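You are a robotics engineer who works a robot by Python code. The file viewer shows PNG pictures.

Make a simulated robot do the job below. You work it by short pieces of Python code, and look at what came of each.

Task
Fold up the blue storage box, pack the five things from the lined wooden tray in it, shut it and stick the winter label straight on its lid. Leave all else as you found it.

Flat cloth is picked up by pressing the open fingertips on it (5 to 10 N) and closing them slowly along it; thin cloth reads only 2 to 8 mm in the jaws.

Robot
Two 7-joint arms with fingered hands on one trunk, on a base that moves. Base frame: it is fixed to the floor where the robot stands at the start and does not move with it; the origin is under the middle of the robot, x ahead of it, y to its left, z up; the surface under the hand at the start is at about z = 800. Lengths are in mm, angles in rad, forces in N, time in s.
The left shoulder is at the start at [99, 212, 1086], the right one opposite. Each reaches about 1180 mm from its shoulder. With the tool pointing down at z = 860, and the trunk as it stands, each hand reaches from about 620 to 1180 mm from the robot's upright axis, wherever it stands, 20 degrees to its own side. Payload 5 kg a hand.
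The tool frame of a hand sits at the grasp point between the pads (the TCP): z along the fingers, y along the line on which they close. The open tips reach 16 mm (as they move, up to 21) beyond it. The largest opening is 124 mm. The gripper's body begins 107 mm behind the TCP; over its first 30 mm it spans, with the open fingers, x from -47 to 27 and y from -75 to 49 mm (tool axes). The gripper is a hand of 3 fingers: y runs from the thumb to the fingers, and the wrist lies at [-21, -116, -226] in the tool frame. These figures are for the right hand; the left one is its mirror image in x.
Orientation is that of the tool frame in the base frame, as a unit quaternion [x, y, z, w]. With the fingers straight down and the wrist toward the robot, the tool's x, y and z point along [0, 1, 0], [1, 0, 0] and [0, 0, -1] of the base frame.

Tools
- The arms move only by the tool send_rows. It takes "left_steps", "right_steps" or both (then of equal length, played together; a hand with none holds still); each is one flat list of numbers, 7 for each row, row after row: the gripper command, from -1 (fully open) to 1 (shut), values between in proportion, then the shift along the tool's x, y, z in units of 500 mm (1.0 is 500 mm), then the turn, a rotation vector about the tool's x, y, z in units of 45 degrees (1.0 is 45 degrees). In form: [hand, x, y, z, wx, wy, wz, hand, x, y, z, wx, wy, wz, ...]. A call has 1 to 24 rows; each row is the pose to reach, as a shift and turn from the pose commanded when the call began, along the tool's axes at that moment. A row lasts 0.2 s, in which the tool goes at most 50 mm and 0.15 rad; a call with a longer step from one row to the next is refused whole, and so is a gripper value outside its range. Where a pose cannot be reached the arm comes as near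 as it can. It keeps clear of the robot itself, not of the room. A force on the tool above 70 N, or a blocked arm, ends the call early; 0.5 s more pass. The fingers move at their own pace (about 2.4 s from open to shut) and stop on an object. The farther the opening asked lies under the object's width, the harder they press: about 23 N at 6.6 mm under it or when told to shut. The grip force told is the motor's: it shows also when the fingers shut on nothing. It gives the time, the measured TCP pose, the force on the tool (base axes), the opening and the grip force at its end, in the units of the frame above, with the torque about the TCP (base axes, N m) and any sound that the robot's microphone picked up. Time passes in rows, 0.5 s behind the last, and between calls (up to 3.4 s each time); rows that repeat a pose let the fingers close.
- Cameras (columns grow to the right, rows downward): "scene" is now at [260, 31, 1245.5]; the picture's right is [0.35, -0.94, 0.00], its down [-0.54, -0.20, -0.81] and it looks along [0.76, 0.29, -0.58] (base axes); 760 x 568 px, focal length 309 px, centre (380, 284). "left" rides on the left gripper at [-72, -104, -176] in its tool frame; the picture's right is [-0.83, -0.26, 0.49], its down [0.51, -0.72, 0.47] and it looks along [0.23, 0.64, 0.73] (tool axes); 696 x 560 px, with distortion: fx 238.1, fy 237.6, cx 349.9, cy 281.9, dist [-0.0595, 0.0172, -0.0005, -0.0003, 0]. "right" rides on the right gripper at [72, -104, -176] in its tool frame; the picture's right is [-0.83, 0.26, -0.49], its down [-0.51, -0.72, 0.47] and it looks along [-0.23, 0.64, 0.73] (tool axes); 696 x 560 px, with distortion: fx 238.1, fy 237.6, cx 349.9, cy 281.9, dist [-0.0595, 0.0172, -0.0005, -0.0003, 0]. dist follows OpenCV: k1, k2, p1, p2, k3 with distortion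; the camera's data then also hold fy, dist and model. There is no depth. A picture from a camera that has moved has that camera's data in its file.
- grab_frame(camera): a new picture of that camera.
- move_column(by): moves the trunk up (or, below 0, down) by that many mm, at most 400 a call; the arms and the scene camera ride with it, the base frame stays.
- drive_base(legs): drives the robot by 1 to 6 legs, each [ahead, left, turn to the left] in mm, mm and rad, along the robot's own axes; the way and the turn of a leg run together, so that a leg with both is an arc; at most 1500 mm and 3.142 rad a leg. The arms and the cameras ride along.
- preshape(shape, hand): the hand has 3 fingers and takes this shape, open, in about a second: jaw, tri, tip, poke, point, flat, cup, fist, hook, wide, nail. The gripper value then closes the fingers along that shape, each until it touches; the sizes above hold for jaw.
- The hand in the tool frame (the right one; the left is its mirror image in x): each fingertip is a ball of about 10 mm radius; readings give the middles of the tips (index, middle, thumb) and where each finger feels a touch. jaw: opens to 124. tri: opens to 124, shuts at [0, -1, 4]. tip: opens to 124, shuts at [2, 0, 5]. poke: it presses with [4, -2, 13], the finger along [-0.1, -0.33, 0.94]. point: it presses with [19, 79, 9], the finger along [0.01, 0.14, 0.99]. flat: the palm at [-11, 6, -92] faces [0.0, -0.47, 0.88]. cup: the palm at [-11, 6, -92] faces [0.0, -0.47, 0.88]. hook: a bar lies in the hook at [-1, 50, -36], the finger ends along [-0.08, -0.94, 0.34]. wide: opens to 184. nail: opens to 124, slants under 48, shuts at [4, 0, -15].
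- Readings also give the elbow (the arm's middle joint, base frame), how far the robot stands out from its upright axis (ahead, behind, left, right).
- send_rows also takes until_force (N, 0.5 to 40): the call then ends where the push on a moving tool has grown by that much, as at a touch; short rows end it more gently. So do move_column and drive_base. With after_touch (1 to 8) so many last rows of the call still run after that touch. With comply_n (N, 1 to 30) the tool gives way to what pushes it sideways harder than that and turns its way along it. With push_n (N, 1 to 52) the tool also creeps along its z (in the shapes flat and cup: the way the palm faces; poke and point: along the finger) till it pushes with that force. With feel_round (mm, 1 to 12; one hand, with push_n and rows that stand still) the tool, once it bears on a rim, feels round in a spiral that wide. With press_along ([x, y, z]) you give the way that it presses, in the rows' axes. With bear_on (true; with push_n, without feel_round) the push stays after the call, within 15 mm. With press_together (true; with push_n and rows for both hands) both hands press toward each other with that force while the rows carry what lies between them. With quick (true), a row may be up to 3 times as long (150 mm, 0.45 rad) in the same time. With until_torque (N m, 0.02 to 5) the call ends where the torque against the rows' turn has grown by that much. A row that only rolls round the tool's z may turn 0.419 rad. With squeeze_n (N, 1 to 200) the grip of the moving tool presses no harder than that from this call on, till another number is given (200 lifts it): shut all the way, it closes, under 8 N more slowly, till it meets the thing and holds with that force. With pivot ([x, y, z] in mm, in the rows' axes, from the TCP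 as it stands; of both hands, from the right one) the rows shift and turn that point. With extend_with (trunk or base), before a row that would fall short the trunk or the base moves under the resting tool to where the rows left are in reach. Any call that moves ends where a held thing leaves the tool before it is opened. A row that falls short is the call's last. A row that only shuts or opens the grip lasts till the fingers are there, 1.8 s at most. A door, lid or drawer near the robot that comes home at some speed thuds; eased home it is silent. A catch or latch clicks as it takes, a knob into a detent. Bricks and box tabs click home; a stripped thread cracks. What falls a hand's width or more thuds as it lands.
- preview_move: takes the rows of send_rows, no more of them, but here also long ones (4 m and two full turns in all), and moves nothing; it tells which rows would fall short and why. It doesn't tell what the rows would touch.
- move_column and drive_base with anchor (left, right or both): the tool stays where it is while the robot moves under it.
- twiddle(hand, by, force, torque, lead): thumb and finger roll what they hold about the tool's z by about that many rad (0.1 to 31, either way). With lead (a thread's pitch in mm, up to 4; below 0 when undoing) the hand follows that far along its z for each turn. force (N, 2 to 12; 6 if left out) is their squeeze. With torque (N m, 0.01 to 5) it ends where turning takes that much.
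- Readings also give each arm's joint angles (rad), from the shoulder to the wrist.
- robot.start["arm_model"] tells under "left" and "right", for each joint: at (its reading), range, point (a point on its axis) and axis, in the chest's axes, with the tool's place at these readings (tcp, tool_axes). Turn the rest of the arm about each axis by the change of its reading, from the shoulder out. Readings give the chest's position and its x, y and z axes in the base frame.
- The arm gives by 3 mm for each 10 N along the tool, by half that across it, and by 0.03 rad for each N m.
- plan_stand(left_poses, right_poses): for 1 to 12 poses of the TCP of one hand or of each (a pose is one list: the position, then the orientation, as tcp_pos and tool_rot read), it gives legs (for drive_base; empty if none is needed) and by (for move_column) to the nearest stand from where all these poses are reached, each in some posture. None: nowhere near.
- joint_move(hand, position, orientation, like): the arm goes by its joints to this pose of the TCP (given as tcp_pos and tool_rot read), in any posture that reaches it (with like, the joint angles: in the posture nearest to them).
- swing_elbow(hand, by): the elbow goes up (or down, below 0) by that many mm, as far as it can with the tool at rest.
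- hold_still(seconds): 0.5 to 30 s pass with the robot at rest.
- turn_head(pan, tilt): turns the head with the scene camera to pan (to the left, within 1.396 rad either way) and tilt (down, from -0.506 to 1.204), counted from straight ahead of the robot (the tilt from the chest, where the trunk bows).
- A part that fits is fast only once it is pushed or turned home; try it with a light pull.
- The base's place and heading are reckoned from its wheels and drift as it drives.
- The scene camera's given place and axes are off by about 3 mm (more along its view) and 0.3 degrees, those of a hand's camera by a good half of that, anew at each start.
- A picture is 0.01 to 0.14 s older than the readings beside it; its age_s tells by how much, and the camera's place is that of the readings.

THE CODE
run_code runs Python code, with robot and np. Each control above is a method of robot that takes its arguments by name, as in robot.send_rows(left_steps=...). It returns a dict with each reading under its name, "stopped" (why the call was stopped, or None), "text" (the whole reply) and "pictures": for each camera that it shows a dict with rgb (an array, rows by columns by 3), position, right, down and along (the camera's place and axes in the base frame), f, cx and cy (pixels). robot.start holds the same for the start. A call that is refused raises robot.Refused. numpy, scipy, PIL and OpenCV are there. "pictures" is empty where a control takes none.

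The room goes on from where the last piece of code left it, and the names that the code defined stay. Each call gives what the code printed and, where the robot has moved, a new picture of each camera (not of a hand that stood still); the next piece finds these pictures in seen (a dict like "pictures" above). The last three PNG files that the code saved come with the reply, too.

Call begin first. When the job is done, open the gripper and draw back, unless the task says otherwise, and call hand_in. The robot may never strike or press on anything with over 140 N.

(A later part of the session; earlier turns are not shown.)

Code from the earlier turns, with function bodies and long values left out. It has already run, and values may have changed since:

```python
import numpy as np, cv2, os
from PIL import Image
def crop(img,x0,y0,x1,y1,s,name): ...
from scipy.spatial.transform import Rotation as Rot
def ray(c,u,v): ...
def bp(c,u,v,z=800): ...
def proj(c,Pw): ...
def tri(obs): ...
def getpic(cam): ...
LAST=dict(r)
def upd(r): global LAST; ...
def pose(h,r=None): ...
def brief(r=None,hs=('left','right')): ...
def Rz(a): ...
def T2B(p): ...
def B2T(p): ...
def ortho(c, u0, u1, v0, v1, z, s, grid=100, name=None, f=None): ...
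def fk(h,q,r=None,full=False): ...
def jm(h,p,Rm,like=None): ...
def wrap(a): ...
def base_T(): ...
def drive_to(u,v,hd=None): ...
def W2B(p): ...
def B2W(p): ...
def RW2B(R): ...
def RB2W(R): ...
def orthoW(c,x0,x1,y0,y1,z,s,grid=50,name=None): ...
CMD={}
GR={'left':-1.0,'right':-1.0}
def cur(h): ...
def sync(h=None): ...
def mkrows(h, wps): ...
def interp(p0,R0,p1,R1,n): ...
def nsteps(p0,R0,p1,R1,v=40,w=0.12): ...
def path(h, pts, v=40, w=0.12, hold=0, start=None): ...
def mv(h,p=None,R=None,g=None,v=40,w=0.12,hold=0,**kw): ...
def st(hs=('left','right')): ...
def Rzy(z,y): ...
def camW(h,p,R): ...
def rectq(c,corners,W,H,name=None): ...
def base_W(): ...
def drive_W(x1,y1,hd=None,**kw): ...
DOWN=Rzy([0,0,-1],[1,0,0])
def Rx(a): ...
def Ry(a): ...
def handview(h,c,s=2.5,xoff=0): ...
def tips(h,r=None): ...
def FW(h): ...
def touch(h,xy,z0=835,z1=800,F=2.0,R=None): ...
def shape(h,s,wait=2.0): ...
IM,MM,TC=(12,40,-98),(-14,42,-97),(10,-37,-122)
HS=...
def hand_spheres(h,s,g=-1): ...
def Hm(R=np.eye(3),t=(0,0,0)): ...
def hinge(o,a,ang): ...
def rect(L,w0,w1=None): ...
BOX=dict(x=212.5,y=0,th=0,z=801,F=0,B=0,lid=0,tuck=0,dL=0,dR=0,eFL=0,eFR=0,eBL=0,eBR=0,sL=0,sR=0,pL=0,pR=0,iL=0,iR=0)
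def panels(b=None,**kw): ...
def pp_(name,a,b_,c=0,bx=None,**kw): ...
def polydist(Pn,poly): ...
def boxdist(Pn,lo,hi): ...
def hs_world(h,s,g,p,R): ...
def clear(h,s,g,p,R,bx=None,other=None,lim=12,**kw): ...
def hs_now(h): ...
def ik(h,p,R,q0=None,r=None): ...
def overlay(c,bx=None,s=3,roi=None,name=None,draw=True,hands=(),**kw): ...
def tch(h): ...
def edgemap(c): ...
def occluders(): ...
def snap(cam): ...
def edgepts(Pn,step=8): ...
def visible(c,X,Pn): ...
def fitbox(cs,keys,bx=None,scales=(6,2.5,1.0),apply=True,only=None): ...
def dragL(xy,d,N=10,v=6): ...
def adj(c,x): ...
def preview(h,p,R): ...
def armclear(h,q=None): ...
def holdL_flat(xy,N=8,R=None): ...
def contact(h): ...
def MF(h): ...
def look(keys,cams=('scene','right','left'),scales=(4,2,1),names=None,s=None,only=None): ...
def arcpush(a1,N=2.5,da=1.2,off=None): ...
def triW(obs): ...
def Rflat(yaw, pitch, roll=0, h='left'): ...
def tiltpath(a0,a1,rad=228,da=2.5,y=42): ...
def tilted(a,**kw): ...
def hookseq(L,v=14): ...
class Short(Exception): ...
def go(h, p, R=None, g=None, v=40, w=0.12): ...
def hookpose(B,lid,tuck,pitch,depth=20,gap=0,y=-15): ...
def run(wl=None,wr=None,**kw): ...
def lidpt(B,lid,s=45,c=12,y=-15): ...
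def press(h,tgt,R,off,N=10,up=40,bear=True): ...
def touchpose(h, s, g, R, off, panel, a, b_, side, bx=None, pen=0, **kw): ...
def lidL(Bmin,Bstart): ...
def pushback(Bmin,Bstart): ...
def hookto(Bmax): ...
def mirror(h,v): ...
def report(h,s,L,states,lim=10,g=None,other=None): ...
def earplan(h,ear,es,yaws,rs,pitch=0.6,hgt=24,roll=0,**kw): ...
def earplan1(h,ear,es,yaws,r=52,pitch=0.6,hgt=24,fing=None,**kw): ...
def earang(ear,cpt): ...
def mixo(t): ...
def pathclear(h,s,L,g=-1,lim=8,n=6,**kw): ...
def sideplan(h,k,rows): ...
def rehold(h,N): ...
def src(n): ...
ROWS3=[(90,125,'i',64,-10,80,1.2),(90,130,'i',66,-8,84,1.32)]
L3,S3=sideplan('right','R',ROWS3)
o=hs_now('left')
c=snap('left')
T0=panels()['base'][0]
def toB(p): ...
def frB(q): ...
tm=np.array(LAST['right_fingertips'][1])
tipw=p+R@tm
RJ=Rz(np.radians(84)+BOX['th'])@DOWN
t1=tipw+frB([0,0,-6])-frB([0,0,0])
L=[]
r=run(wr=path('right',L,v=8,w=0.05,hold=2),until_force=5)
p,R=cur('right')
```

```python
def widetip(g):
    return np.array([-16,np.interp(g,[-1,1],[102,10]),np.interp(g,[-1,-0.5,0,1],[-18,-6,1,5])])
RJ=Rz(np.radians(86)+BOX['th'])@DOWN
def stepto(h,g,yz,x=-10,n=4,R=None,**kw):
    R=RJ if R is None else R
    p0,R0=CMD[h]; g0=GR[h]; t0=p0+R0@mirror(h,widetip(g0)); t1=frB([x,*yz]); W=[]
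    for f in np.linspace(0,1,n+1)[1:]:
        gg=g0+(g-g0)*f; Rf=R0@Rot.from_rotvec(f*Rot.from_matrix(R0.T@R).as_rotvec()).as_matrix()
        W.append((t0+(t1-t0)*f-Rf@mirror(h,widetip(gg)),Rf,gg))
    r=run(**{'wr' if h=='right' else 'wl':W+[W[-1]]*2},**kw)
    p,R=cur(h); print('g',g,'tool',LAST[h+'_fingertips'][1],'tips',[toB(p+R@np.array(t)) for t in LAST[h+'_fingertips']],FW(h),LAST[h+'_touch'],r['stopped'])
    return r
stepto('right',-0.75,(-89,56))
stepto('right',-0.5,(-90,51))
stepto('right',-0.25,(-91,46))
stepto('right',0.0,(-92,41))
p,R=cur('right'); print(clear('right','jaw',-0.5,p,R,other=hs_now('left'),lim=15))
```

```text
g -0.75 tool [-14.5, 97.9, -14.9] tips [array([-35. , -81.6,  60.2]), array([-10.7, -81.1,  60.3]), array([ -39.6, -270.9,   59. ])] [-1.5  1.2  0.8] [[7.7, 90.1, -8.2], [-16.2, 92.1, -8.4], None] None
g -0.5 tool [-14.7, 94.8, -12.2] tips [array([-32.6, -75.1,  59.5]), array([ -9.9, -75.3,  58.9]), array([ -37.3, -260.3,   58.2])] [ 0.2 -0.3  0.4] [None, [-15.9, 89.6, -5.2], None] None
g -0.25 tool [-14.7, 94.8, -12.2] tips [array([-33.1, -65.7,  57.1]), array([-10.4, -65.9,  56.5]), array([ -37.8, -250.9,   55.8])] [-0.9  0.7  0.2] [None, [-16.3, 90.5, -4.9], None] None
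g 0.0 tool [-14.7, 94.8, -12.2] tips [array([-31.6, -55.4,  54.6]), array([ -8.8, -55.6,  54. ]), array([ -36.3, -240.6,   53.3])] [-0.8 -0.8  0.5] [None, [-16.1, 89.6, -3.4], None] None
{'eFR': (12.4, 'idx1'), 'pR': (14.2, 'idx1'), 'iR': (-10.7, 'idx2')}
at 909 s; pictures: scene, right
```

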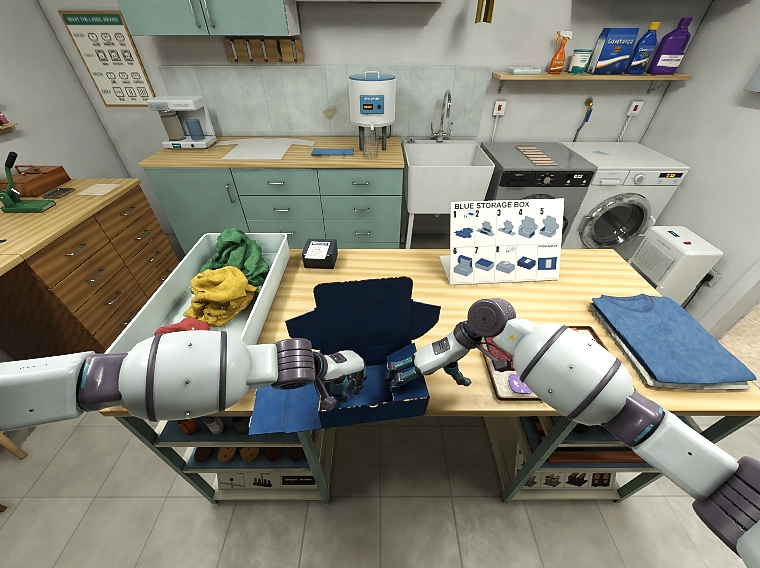

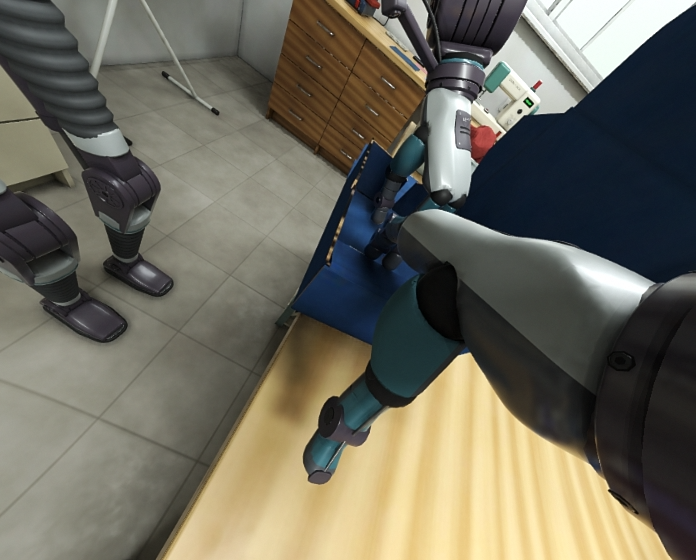

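```python
print(LAST['text']); c=snap('left'); Image.fromarray(cv2.resize(c['rgb'][0:300,300:696],None,fx=2.5,fy=2.5,interpolation=cv2.INTER_CUBIC)).save('c.png')
```

```text
time_s: 908.6
left_tcp_pos: [1155.2, 536.8, 819.5]
left_tool_rot: [-0.565, 0.825, -0.001, 0.003]
left_ft_force: [1.1, -1.3, 22.7]
left_mean force: [0.75, -1.0, 21.96]
left_still pressing with: 22
left_torque: [-0.04, -0.47, -0.01]
left_grip_width: 12.2
left_grip_force: 0.0
left_shape: jaw
left_fingertips: [[-9.2, 16.0, 5.5], [15.3, 16.6, 5.3], [-0.3, -17.4, 3.7]]
left_touch: [[-13.7, 16.9, 16.4], -, [-4.8, -21.2, 15.7]]
left_joint angles: [1.208, 0.852, -1.679, 1.958, 0.593, -0.731, 0.773]
left_elbow: [1540.5, 172.1, 1198.5]
right_tcp_pos: [1087.1, 733.3, 843.4]
right_tool_rot: [0.981, 0.193, -0.002, -0.003]
right_ft_force: [0.5, 1.0, 0.5]
right_mean force: [0.14, -0.12, 0.53]
right_torque: [-0.1, -0.03, 0.03]
right_grip_width: 171.9
right_grip_force: 5.7
right_shape: wide
right_fingertips: [[8.0, 93.4, -12.8], [-14.7, 94.8, -12.2], [-0.2, -91.7, -10.3]]
right_touch: [-, [-16.1, 89.6, -3.4], -]
right_joint angles: [0.71, 0.712, -0.806, 1.74, -1.745, 1.265, 2.15]
right_elbow: [1271.3, 1194.9, 1061.1]
right joints allow a turn about the tool's z of: [1.222, -5.76]
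trunk travel left (down, up): [-555.0, 9.0]
robot x, y, heading: [1652.9, 790.5, -2.816]
stands out: [647.0, 260.0, 629.0, 602.0]
chest position: [1664.3, 793.8, 1374.2]
chest axes: [[-0.9365, -0.3145, -0.1553], [0.3183, -0.948, 0.0001], [-0.1473, -0.0494, 0.9879]]
head pan, tilt: [0.002, 0.698]
at 911 s; pictures: c.png
```

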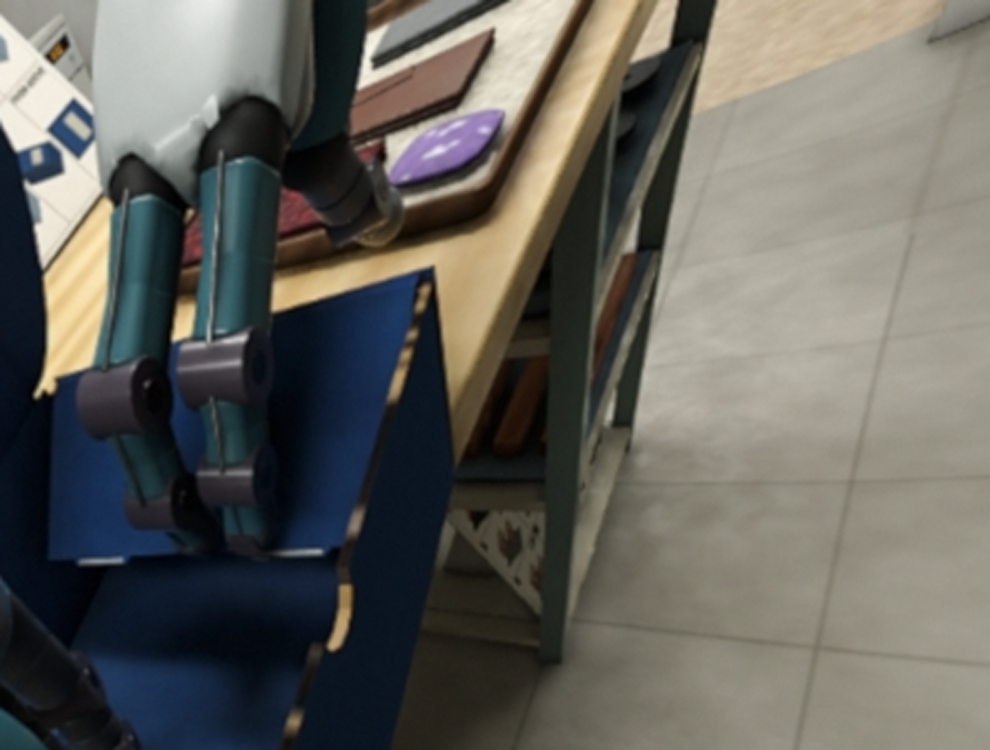

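```python
def tipsB(h):
    p,R=cur(h); return [toB(p+R@np.array(t)) for t in LAST[h+'_fingertips']]
def info(h): print('w',LAST[h+'_grip_width'],'gf',LAST[h+'_grip_force'],'tool',LAST[h+'_fingertips'][1],'tipsB',tipsB(h),'F',FW(h),LAST[h+'_touch'])
sync('right'); GR['right']=-0.87
p,R=cur('right'); t=p+R@np.array(LAST['right_fingertips'][1])
mv('right',p+frB([-10,-76,46])-t,v=4,hold=2); info('right')
mv('right',g=-0.75,hold=3,squeeze_n=200); info('right')
```

```text
w 172.4 gf 0.1 tool [-14.0, 95.8, -13.8] tipsB [array([-32.7, -72.2,  48.5]), array([-10.5, -73. ,  49.4]), array([ -37.6, -263.1,   50.4])] F [-0.9  2.5  0.6] [None, [-16.1, 89.8, -6.8], None]
w 169.9 gf 4.3 tool [-16.5, 94.0, -11.4] tipsB [array([-33.8, -75.3,  46.6]), array([ -7.9, -75.2,  46.8]), array([ -37. , -259.3,   45.5])] F [-0.8  2.2  0.4] [[7.6, 86.5, -6.0], [-16.6, 88.2, -6.3], None]
at 920 s; pictures: scene, right
```

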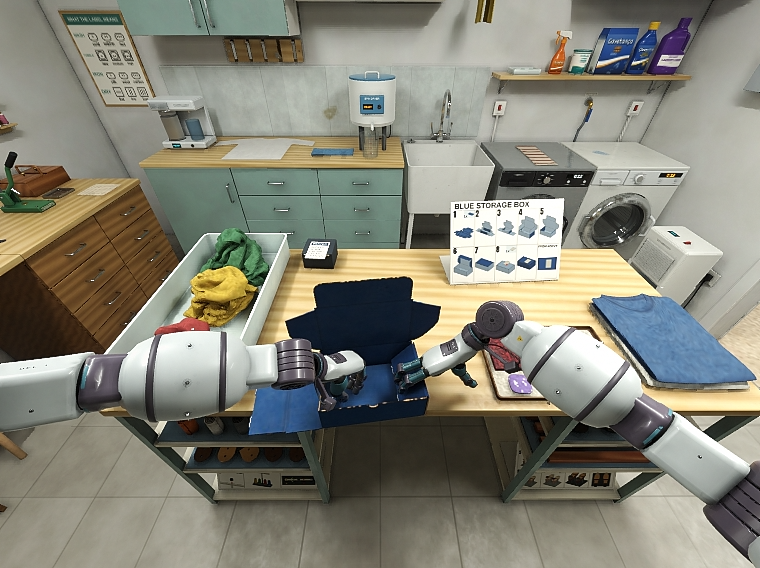

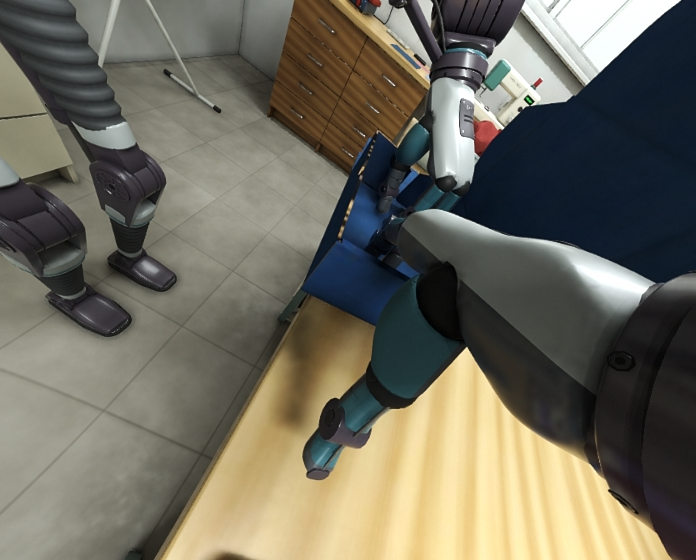

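```python
def tipto(h,yz,tilt,x=-10,yaw=86,v=3,w=0.04,dry=False,k=1,**kw):
    sg=1 if h=='right' else -1
    R1=Rz(sg*np.radians(yaw)+BOX['th'])@Ry(np.radians(tilt))@DOWN
    tm=np.array(LAST[h+'_fingertips'][k]); p0,R0=CMD[h]; t0=p0+R0@tm; t1=frB([x,*yz]); L=[]
    for f in np.linspace(0,1,4)[1:]:
        Rf=R0@Rot.from_rotvec(f*Rot.from_matrix(R0.T@R1).as_rotvec()).as_matrix(); L.append((t0+(t1-t0)*f-Rf@tm,Rf))
    if dry: report(h,'wide',L[-1:],[{}],lim=15); return
    r=run(**{'wr' if h=='right' else 'wl':path(h,L,v=v,w=w,hold=2)},**kw); info(h); print(r['stopped']); return r
BOX.update(pR=90,iR=90); tipto('right',(-110,26),28,dry=True)
BOX.update(pR=78,iR=78)
GR['right']=-0.85
r=tipto('right',(-88,34),18,until_force=6)
c=snap('left'); Image.fromarray(cv2.resize(c['rgb'][0:300,300:696],None,fx=2.5,fy=2.5,interpolation=cv2.INTER_CUBIC)).save('c.png'); st()
```

```text
{} [  37.3 -183.   861.1] ik 0.0 m 0.44 6 {} {'eFR': (6.0, 'mid3'), 'eBR': (11.7, 'mid3'), 'pR': (13.4, 'idx1'), 'iR': (10.6, 'mid3')}
w 169.4 gf 0.1 tool [-16.1, 95.0, -10.9] tipsB [array([-34.5, -84.9,  36.4]), array([-10.3, -86.2,  35.5]), array([ -39.7, -265.8,   96. ])] F [0.4 1.  1.5] [None, [-16.0, 88.7, -4.3], None]
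None
left: p=[ 33.3  72.7 819.6] err=1.7/0.008 z=[-0.0, -0.0, -1.0] y=[0.76, -0.64, 0.0] F=[-0.2  1.6 24.3] w=11.9 gf=0.1 jaw elb=[-213.5  540.5 1200.5]
right: p=[  34.4 -164.8  855.2] err=2.2/0.010 z=[0.01, -0.3, -0.95] y=[-0.05, 0.95, -0.3] F=[0.4 1.  1.5] w=169.4 gf=0.1 wide elb=[-260.5 -507.5 1081.7]
['left_touch: [[-14.4, 16.5, 15.4], -, [-4.9, -21.1, 16.0]]', 'right_touch: [-, [-16.0, 88.7, -4.3], -]']
at 925 s; pictures: scene, right, c.png
```

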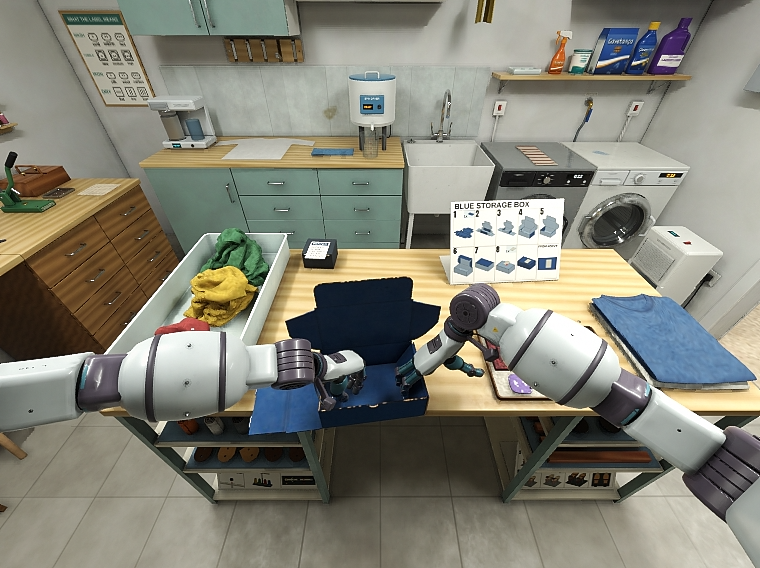

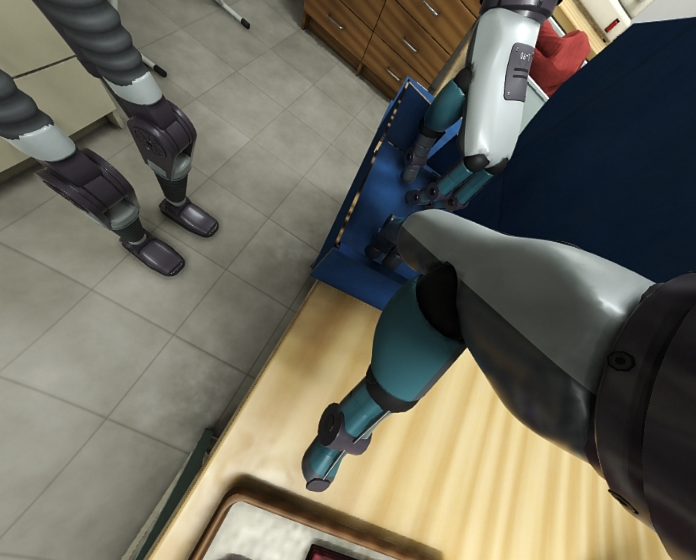

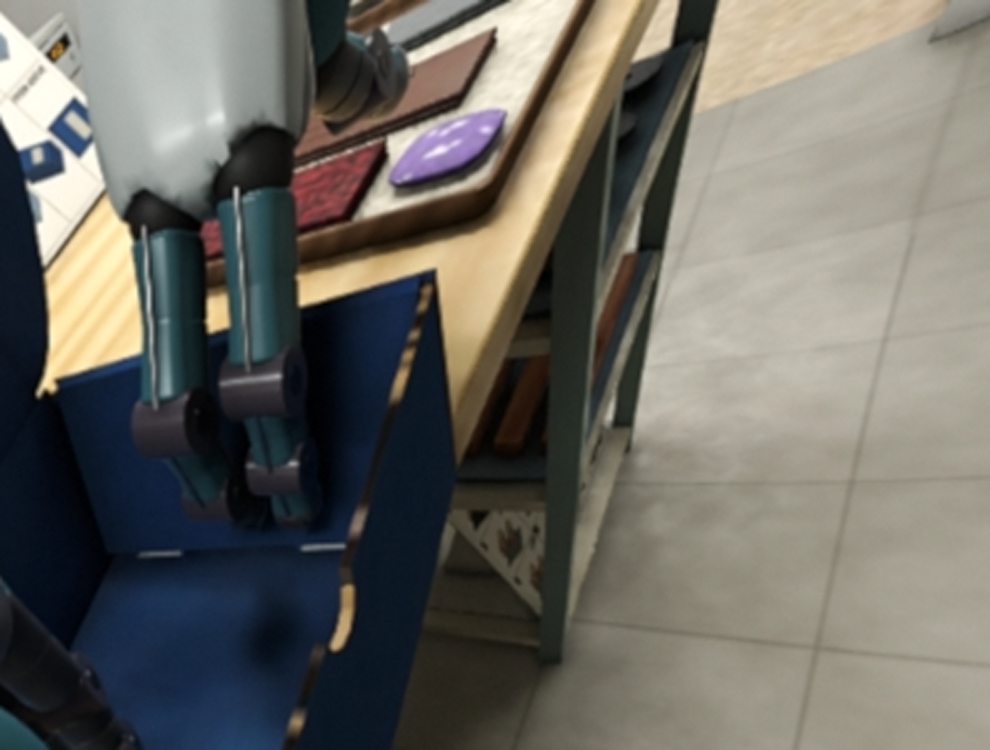

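```python
r=tipto('right',(-100,28),26,until_force=7); st()
r=tipto('right',(-114,27),26,v=2,until_force=7); st(); print(r['text'][:300])
c=snap('left'); Image.fromarray(cv2.resize(c['rgb'][0:300,300:696],None,fx=2.5,fy=2.5,interpolation=cv2.INTER_CUBIC)).save('c.png')
```

```text
w 170.2 gf 0.1 tool [-15.2, 95.7, -11.9] tipsB [array([-33.8, -95. ,  30.7]), array([-11.2, -96.3,  29.5]), array([ -38.4, -266.8,  114.4])] F [-0.4  4.9  0.7] [[7.7, 87.6, -5.9], [-16.0, 90.2, -6.3], None]
None
left: p=[ 33.6  70.3 818.7] err=3.5/0.007 z=[-0.0, -0.0, -1.0] y=[0.76, -0.64, -0.0] F=[ 1.5 -0.3 23. ] w=11.8 gf=0.0 jaw elb=[-215.3  540.2 1197.4]
right: p=[  35.9 -172.4  861.6] err=2.6/0.005 z=[0.02, -0.44, -0.9] y=[-0.05, 0.9, -0.44] F=[-0.4  4.9  0.7] w=170.2 gf=0.1 wide elb=[-242.5 -499.  1090.8]
['left_touch: [[-14.5, 16.5, 16.1], -, [-4.7, -22.4, 15.5]]', 'right_touch: [[7.7, 87.6, -5.9], [-16.0, 90.2, -6.3], -]']
w 169.7 gf 0.1 tool [-16.0, 93.5, -11.1] tipsB [array([-35.9, -98.9,  32.4]), array([-10.6, -99.4,  31.6]), array([ -36.6, -268.5,  115. ])] F [-1.   7.9 -0.3] [[7.7, 85.9, -6.2], [-16.9, 88.7, -6.6], None]
stopped in row 7 (right hand): the force on the tool changed by as much as was asked; the commanded pose now lies on the row's line, as far along as the tool got
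left: p=[ 33.2  70.9 819.7] err=2.9/0.014 z=[-0.0, -0.01, -1.0] y=[0.76, -0.65, 0.01] F=[ 0.6 -3.9 21.1] w=13.5 gf=0.1 jaw elb=[-212.9  543.  1196. ]
right: p=[  37.  -173.6  862.8] err=0.0/0.000 z=[0.03, -0.43, -0.9] y=[-0.06, 0.9, -0.43] F=[-1.   7.9 -0.3] w=169.7 gf=0.1 wide elb=[-246.7 -501.7 1090.3]
['left_touch: [[-14.4, 17.0, 16.0], -, [-6.2, -20.4, 15.7]]', 'right_touch: [[7.7, 85.9, -6.2], [-16.9, 88.7, -6.6], -]', "stopped in row 7 (right hand): the force on the tool changed by as much as was asked; the commanded pose now lies on the row's line, as far along as the tool got"]
time_s: 929.0
left_tcp_pos: [1154.4, 538.4, 819.7]
left_tool_rot: [-0.564, 0.826, 0.005, 0.002]
left_ft_force: [-1.8, 3.5, 21.1]
left_still pressing with: 22
left_torque: [0.16, -0.2, 0.02]
left_grip_width: 13.5
left_grip_force: 0.1
left_shape: jaw
left_fingertips: [[-9.6, 16.8, 4.8], [15.3, 16.6, 5
at 929 s; pictures: scene, right, c.png
```

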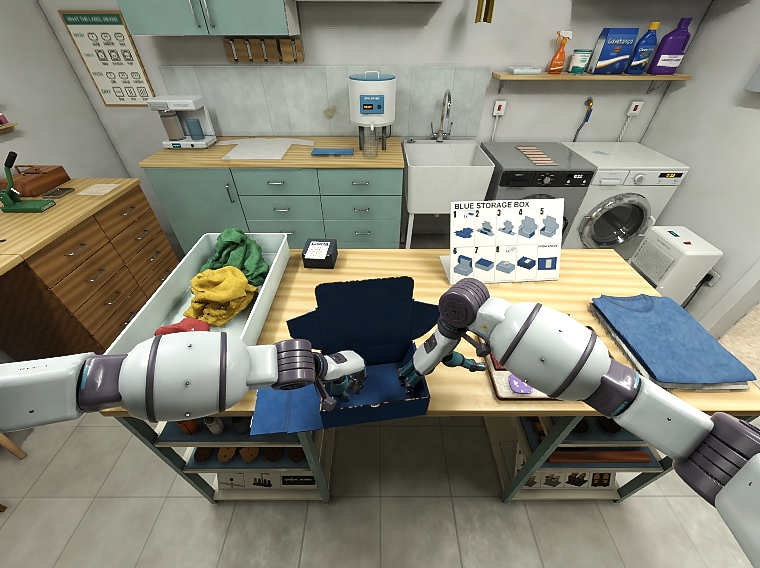

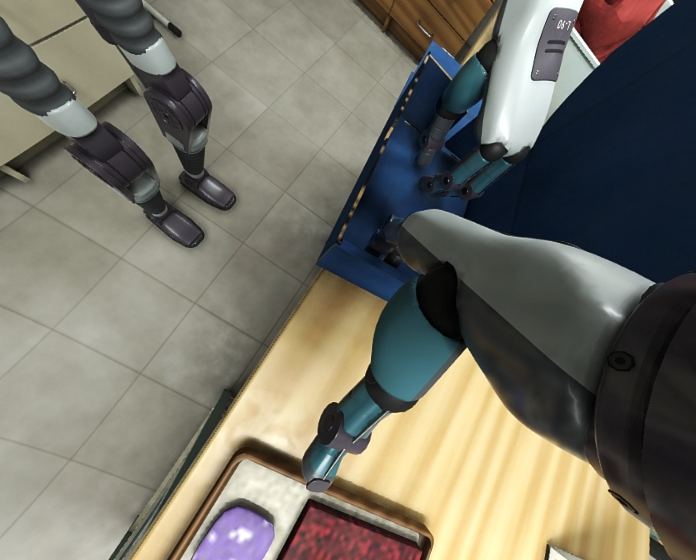

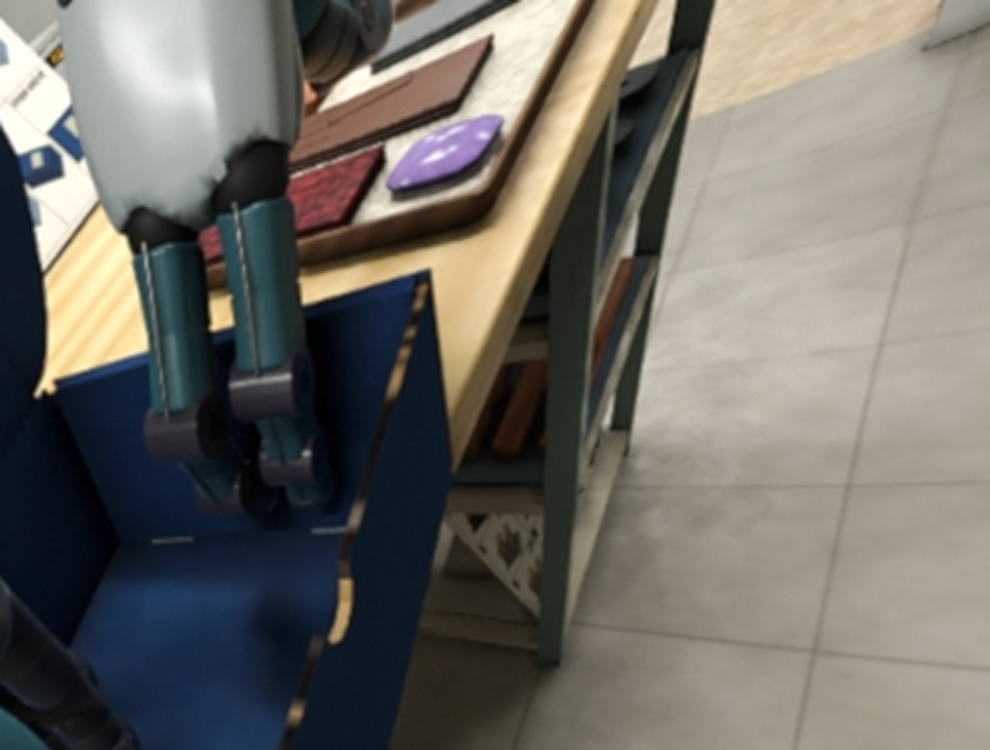

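```python
rehold('left',34); st(['left'])
r=tipto('right',(-118,27),26,v=1.5,until_force=8); st()
c=snap('left'); Image.fromarray(cv2.resize(c['rgb'][0:300,300:696],None,fx=2.5,fy=2.5,interpolation=cv2.INTER_CUBIC)).save('c.png')
```

```text
left: p=[ 33.3  70.3 819.7] err=0.0/0.000 z=[-0.01, -0.01, -1.0] y=[0.77, -0.64, 0.0] F=[ 1.4 -2.7 32.3] w=13.1 gf=0.0 jaw elb=[-213.7  541.3 1198.6]
['left_touch: [[-13.4, 16.5, 16.2], -, [-4.9, -20.7, 16.1]]', 'right_touch: [-, [-16.1, 89.9, -6.5], -]']
w 170.5 gf 0.1 tool [-15.7, 94.2, -11.1] tipsB [array([-35.3, -99.2,  31.4]), array([ -10.9, -100.7,   29.3]), array([ -39. , -270.6,  111.9])] F [-1.2 10.4  0.2] [[8.0, 86.6, -6.2], [-16.7, 88.8, -6.1], None]
stopped in row 9 (right hand): the force on the tool changed by as much as was asked; the commanded pose now lies on the row's line, as far along as the tool got
left: p=[ 32.7  70.1 818.9] err=1.0/0.004 z=[-0.01, -0.01, -1.0] y=[0.76, -0.64, -0.0] F=[-1.2 -4.4 32.2] w=12.9 gf=0.0 jaw elb=[-212.9  540.2 1194.4]
right: p=[  36.  -175.5  860.2] err=0.0/0.000 z=[0.02, -0.42, -0.91] y=[-0.05, 0.9, -0.42] F=[-1.2 10.4  0.2] w=170.5 gf=0.1 wide elb=[-244.2 -502.8 1086.7]
['left_touch: [[-13.0, 16.0, 16.1], -, [-4.5, -19.9, 15.1]]', 'right_touch: [[8.0, 86.6, -6.2], [-16.7, 88.8, -6.1], -]', "stopped in row 9 (right hand): the force on the tool changed by as much as was asked; the commanded pose now lies on the row's line, as far along as the tool got"]
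at 933 s; pictures: scene, c.png
```

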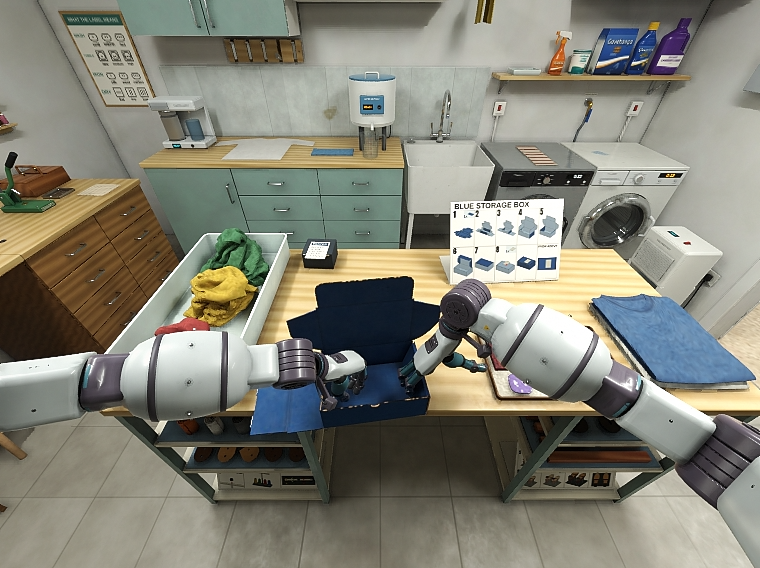

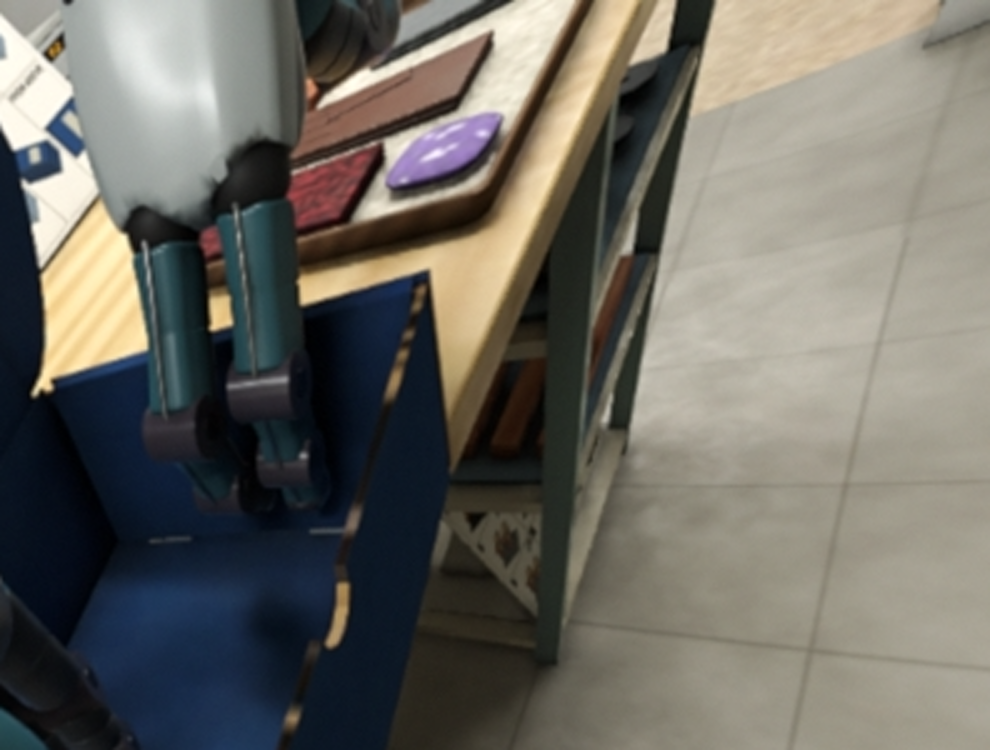

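```python
BOX.update(pR=85,iR=85,sR=89)
cs={k:snap(k) for k in ('scene','right','left')}
fitbox([cs['scene'],cs['right']],['x','y','th','sR','F','B'],scales=(3,1.5,1),only=['base','F','B','lid','tuck','dL','dR','sL','iL','sR'])
im,_=overlay(cs['scene'],s=8,roi=(340,335,450,435),draw=False); im=(255*(im/255.)**0.6).astype(np.uint8); Image.fromarray(im).save('a.png')
overlay(cs['right'],s=4,roi=(290,130,500,330),name='b.png')
im,_=overlay(cs['left'],s=6,roi=(300,90,500,260),draw=False); im=(255*(im/255.)**0.6).astype(np.uint8); Image.fromarray(im).save('c.png')
info('right')
```

```text
{'x': 45.4, 'y': 13.3, 'th': 0.1337, 'sR': 91.5, 'F': 90.7, 'B': 89.1} cost 0.3
w 170.5 gf 0.1 tool [-15.7, 94.2, -11.1] tipsB [array([-36.3, -95.7,  31.4]), array([-11.9, -97.3,  29.3]), array([ -41. , -267.1,  111.9])] F [-1.2 10.4  0.2] [[8.0, 86.6, -6.2], [-16.7, 88.8, -6.1], None]
at 933 s; pictures: a.png, b.png, c.png
```

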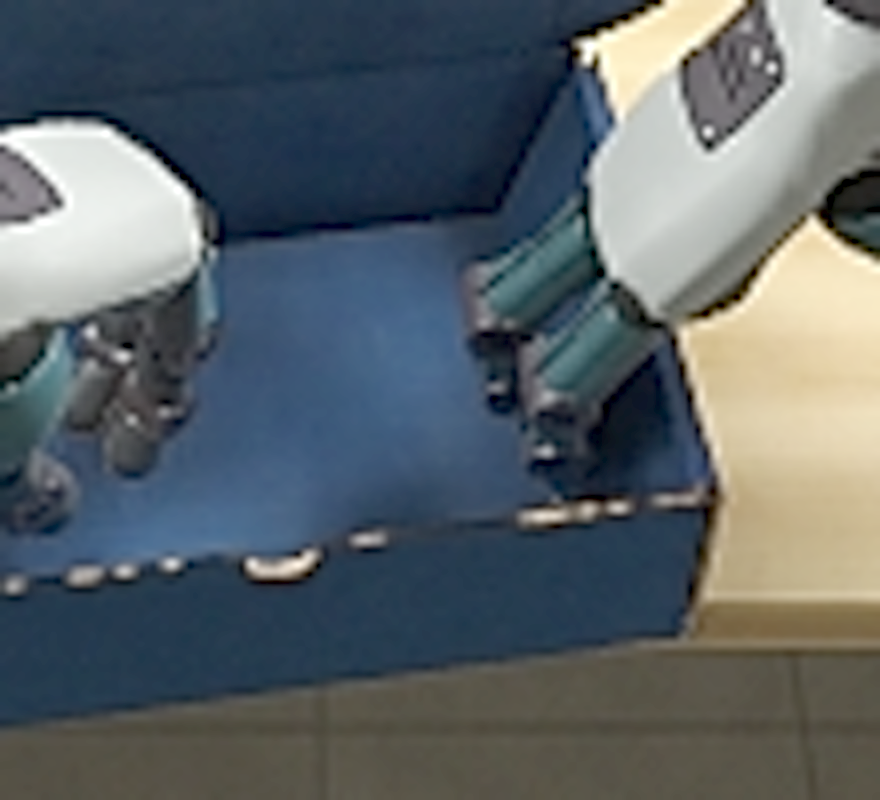

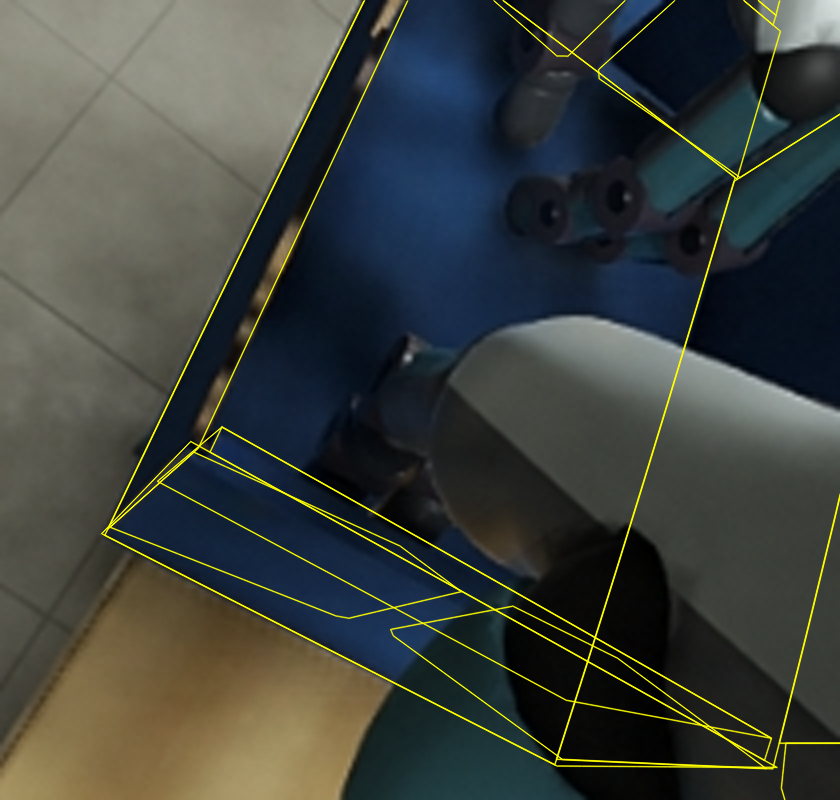

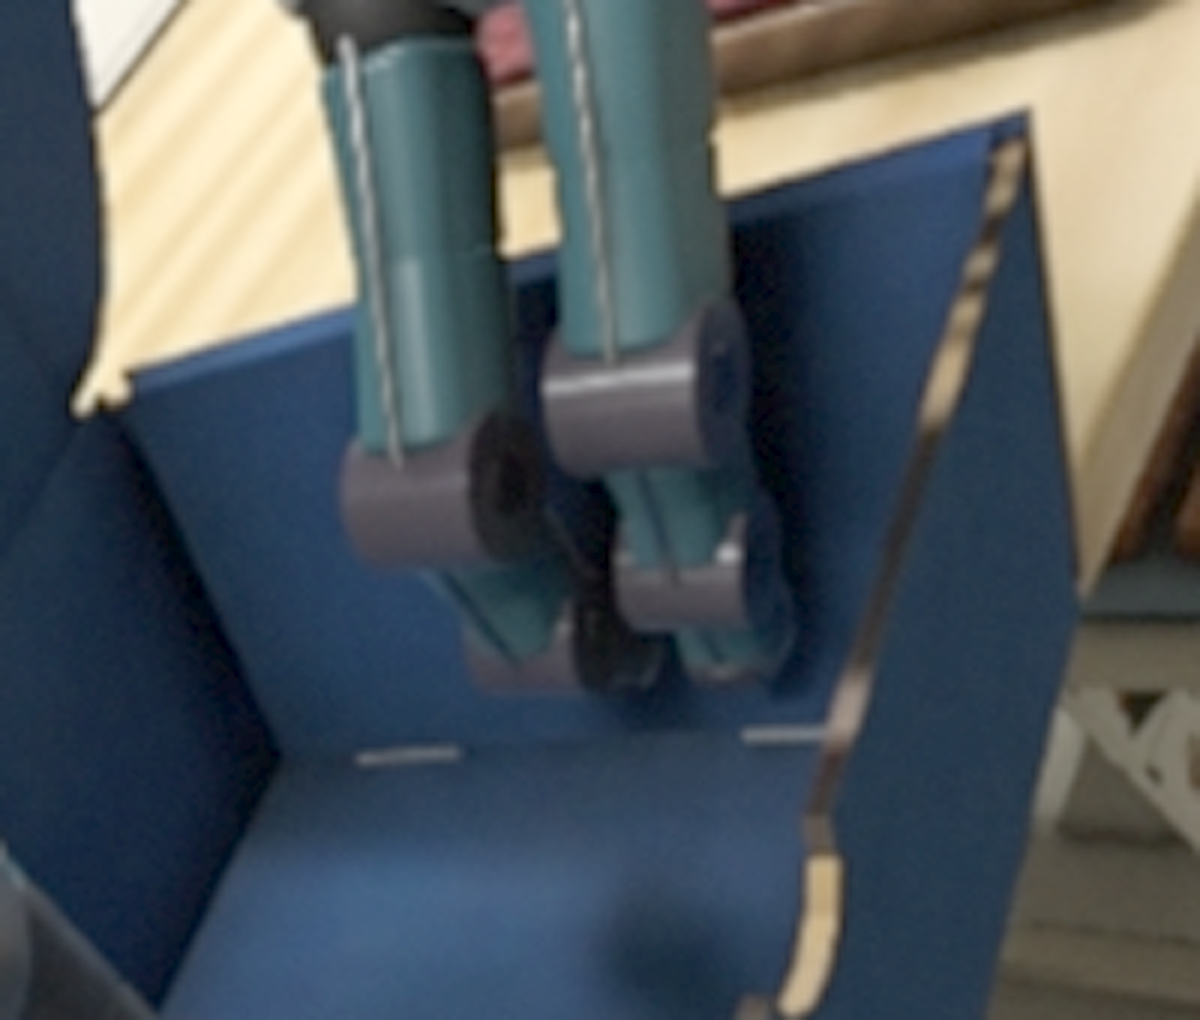

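```python
r=tipto('right',(-92,29),26,x=-12,v=2); 
r=tipto('right',(-84,30),26,x=-12,v=2); 
c=snap('left'); im,_=overlay(c,s=5,roi=(300,90,500,260),draw=False); im=(255*(im/255.)**0.6).astype(np.uint8); Image.fromarray(im).save('c.png')
```

```text
w 170.1 gf 0.0 tool [-16.0, 93.2, -11.5] tipsB [array([-36.1, -90.3,  31.2]), array([-11. , -94.5,  29.9]), array([ -39.3, -261.1,  117. ])] F [0.8 4.8 1.6] [None, [-15.8, 86.9, -5.6], None]
None
w 170.2 gf 0.0 tool [-15.8, 95.4, -11.6] tipsB [array([-35.1, -83.7,  30.6]), array([-10.1, -86. ,  28.5]), array([ -38.7, -253.9,  117.5])] F [-0.3  0.1  0.9] [None, [-15.7, 88.9, -4.7], None]
None
at 937 s; pictures: scene, right, c.png
```

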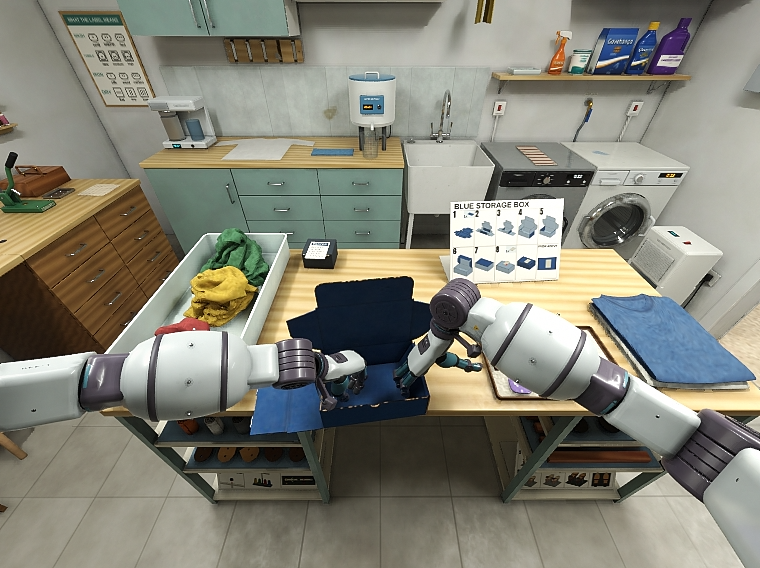

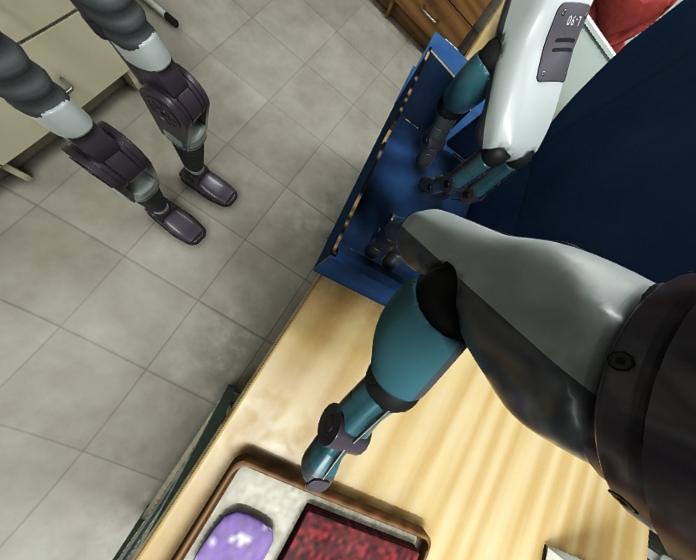

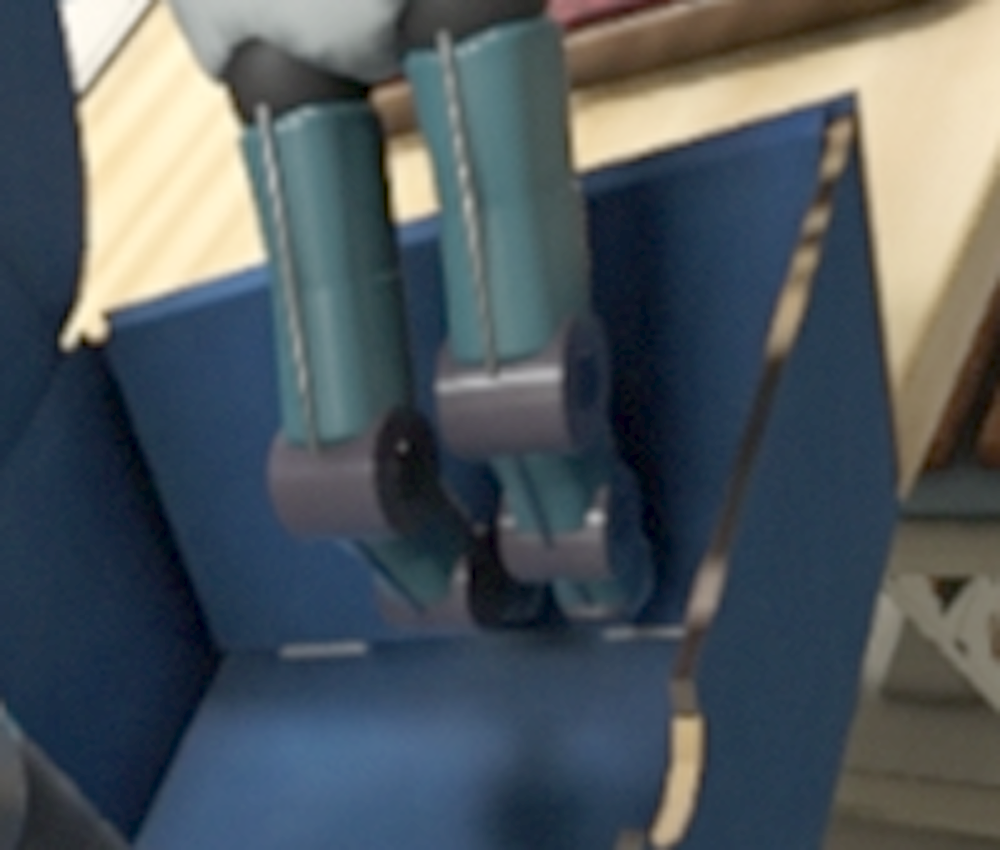

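```python
tipto('right',(-82,36),0,x=-10,v=4)
sync('right'); p,R=CMD['right']
mv('right',g=-0.75,hold=3); info('right')
```

```text
w 170.3 gf 0.1 tool [-15.2, 95.2, -10.4] tipsB [array([-32.5, -85.5,  37.3]), array([ -8. , -87.1,  34. ]), array([ -37.8, -276.5,   41.8])] F [ 0.7  0.1 -0.4] [None, [-16.2, 87.1, -9.0], None]
None
w 169.0 gf 4.2 tool [-15.9, 93.2, -10.0] tipsB [array([-32.2, -89.5,  34.4]), array([ -7.8, -89.2,  33.7]), array([ -37.3, -272. ,   37.2])] F [ 0.3 -0.  -0.4] [None, [-16.4, 85.9, -6.6], None]
at 946 s; pictures: scene, right
```

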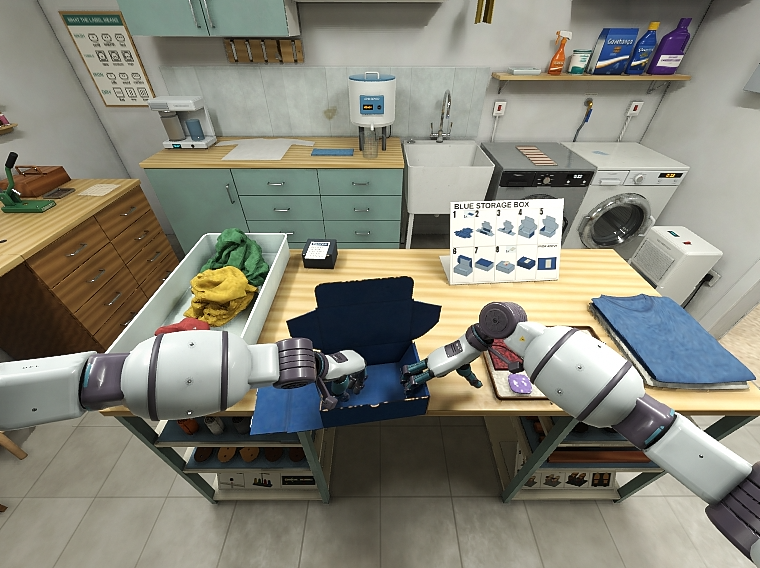

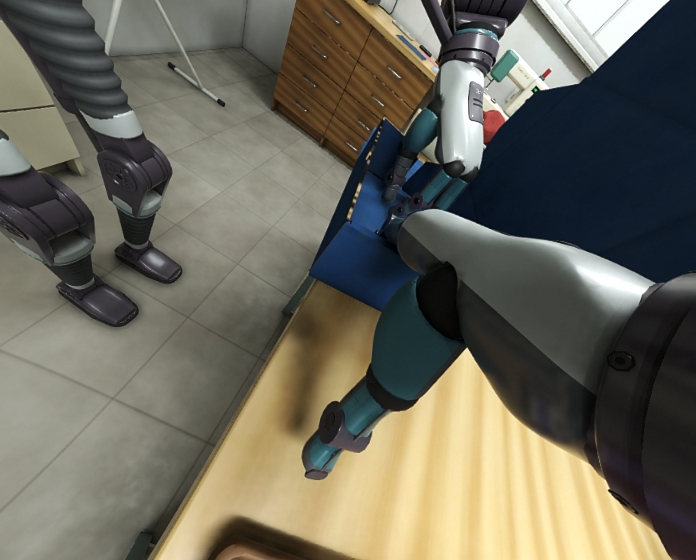

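```python
GR['right']=-0.84
BOX.update(pR=90,iR=90); tipto('right',(-110,17),30,x=-8,dry=True)
tipto('right',(-84,18),30,x=-8,v=4,until_force=6)
rehold('left',46); st(['left'])
r=tipto('right',(-126,15),30,x=-8,v=2.5,until_force=18); st(); print([l for l in r['text'].split('\n') if ':' not in l[:30]])
c=snap('left'); im,_=overlay(c,s=5,roi=(300,90,500,260),draw=False); im=(255*(im/255.)**0.6).astype(np.uint8); Image.fromarray(im).save('c.png')
```

```text
{} [  41.7 -183.4  855.9] ik 0.0 m 0.42 6 {} {'base': (8.8, 'idx3'), 'eFR': (7.3, 'mid3'), 'eBR': (10.3, 'mid3'), 'pR': (10.2, 'idx1'), 'iR': (10.2, 'idx1'), 'table': (11.5, 'idx3')}
w 169.3 gf 0.1 tool [-15.9, 94.2, -11.4] tipsB [array([-32.9, -79.1,  18.6]), array([ -8.4, -81.3,  18.5]), array([ -36.1, -244.3,  113.6])] F [0.5 1.7 0.1] [None, [-16.6, 89.2, -3.3], None]
None
left: p=[ 32.9  69.5 818.1] err=0.0/0.000 z=[-0.01, -0.01, -1.0] y=[0.76, -0.65, 0.0] F=[-0.2 -0.  44.6] w=13.8 gf=0.0 jaw elb=[-217.2  538.8 1196.8]
['left_touch: [[-14.5, 16.9, 16.3], -, [-5.6, -21.1, 16.4]]', 'right_touch: [-, [-15.4, 90.7, -3.8], -]']
w 168.5 gf 0.1 tool [-15.9, 90.2, -7.9] tipsB [array([ -33.4, -108.1,   18.4]), array([  -9.7, -109.8,   16.4]), array([ -35.4, -269.2,  110.1])] F [ 0.5 10.6 -2.6] [[7.7, 82.5, -5.2], [-17.8, 84.1, -5.5], None]
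stopped in row 17 (right hand): the force on the tool changed by as much as was asked; the commanded pose now lies on the row's line, as far along as the tool got
left: p=[ 33.4  69.  818.3] err=0.8/0.004 z=[-0.01, -0.01, -1.0] y=[0.76, -0.65, 0.0] F=[-0.8 -2.8 44.5] w=13.2 gf=0.1 jaw elb=[-211.5  540.1 1196.5]
right: p=[  40.4 -180.7  853.6] err=0.0/0.000 z=[0.03, -0.48, -0.88] y=[-0.06, 0.88, -0.48] F=[ 0.5 10.6 -2.6] w=168.5 gf=0.1 wide elb=[-242.6 -495.4 1089.1]
['left_touch: [[-14.2, 16.2, 15.9], -, [-5.3, -21.4, 15.6]]', 'right_touch: [[7.7, 82.5, -5.2], [-17.8, 84.1, -5.5], -]', "stopped in row 17 (right hand): the force on the tool changed by as much as was asked; the commanded pose now lies on the row's line, as far along as the tool got"]
["right joints allow a turn about the tool's z of: [0.873, -5.934]", "stopped in row 17 (right hand): the force on the tool changed by as much as was asked; the commanded pose now lies on the row's line, as far along as the tool got"]
at 957 s; pictures: scene, right, c.png
```

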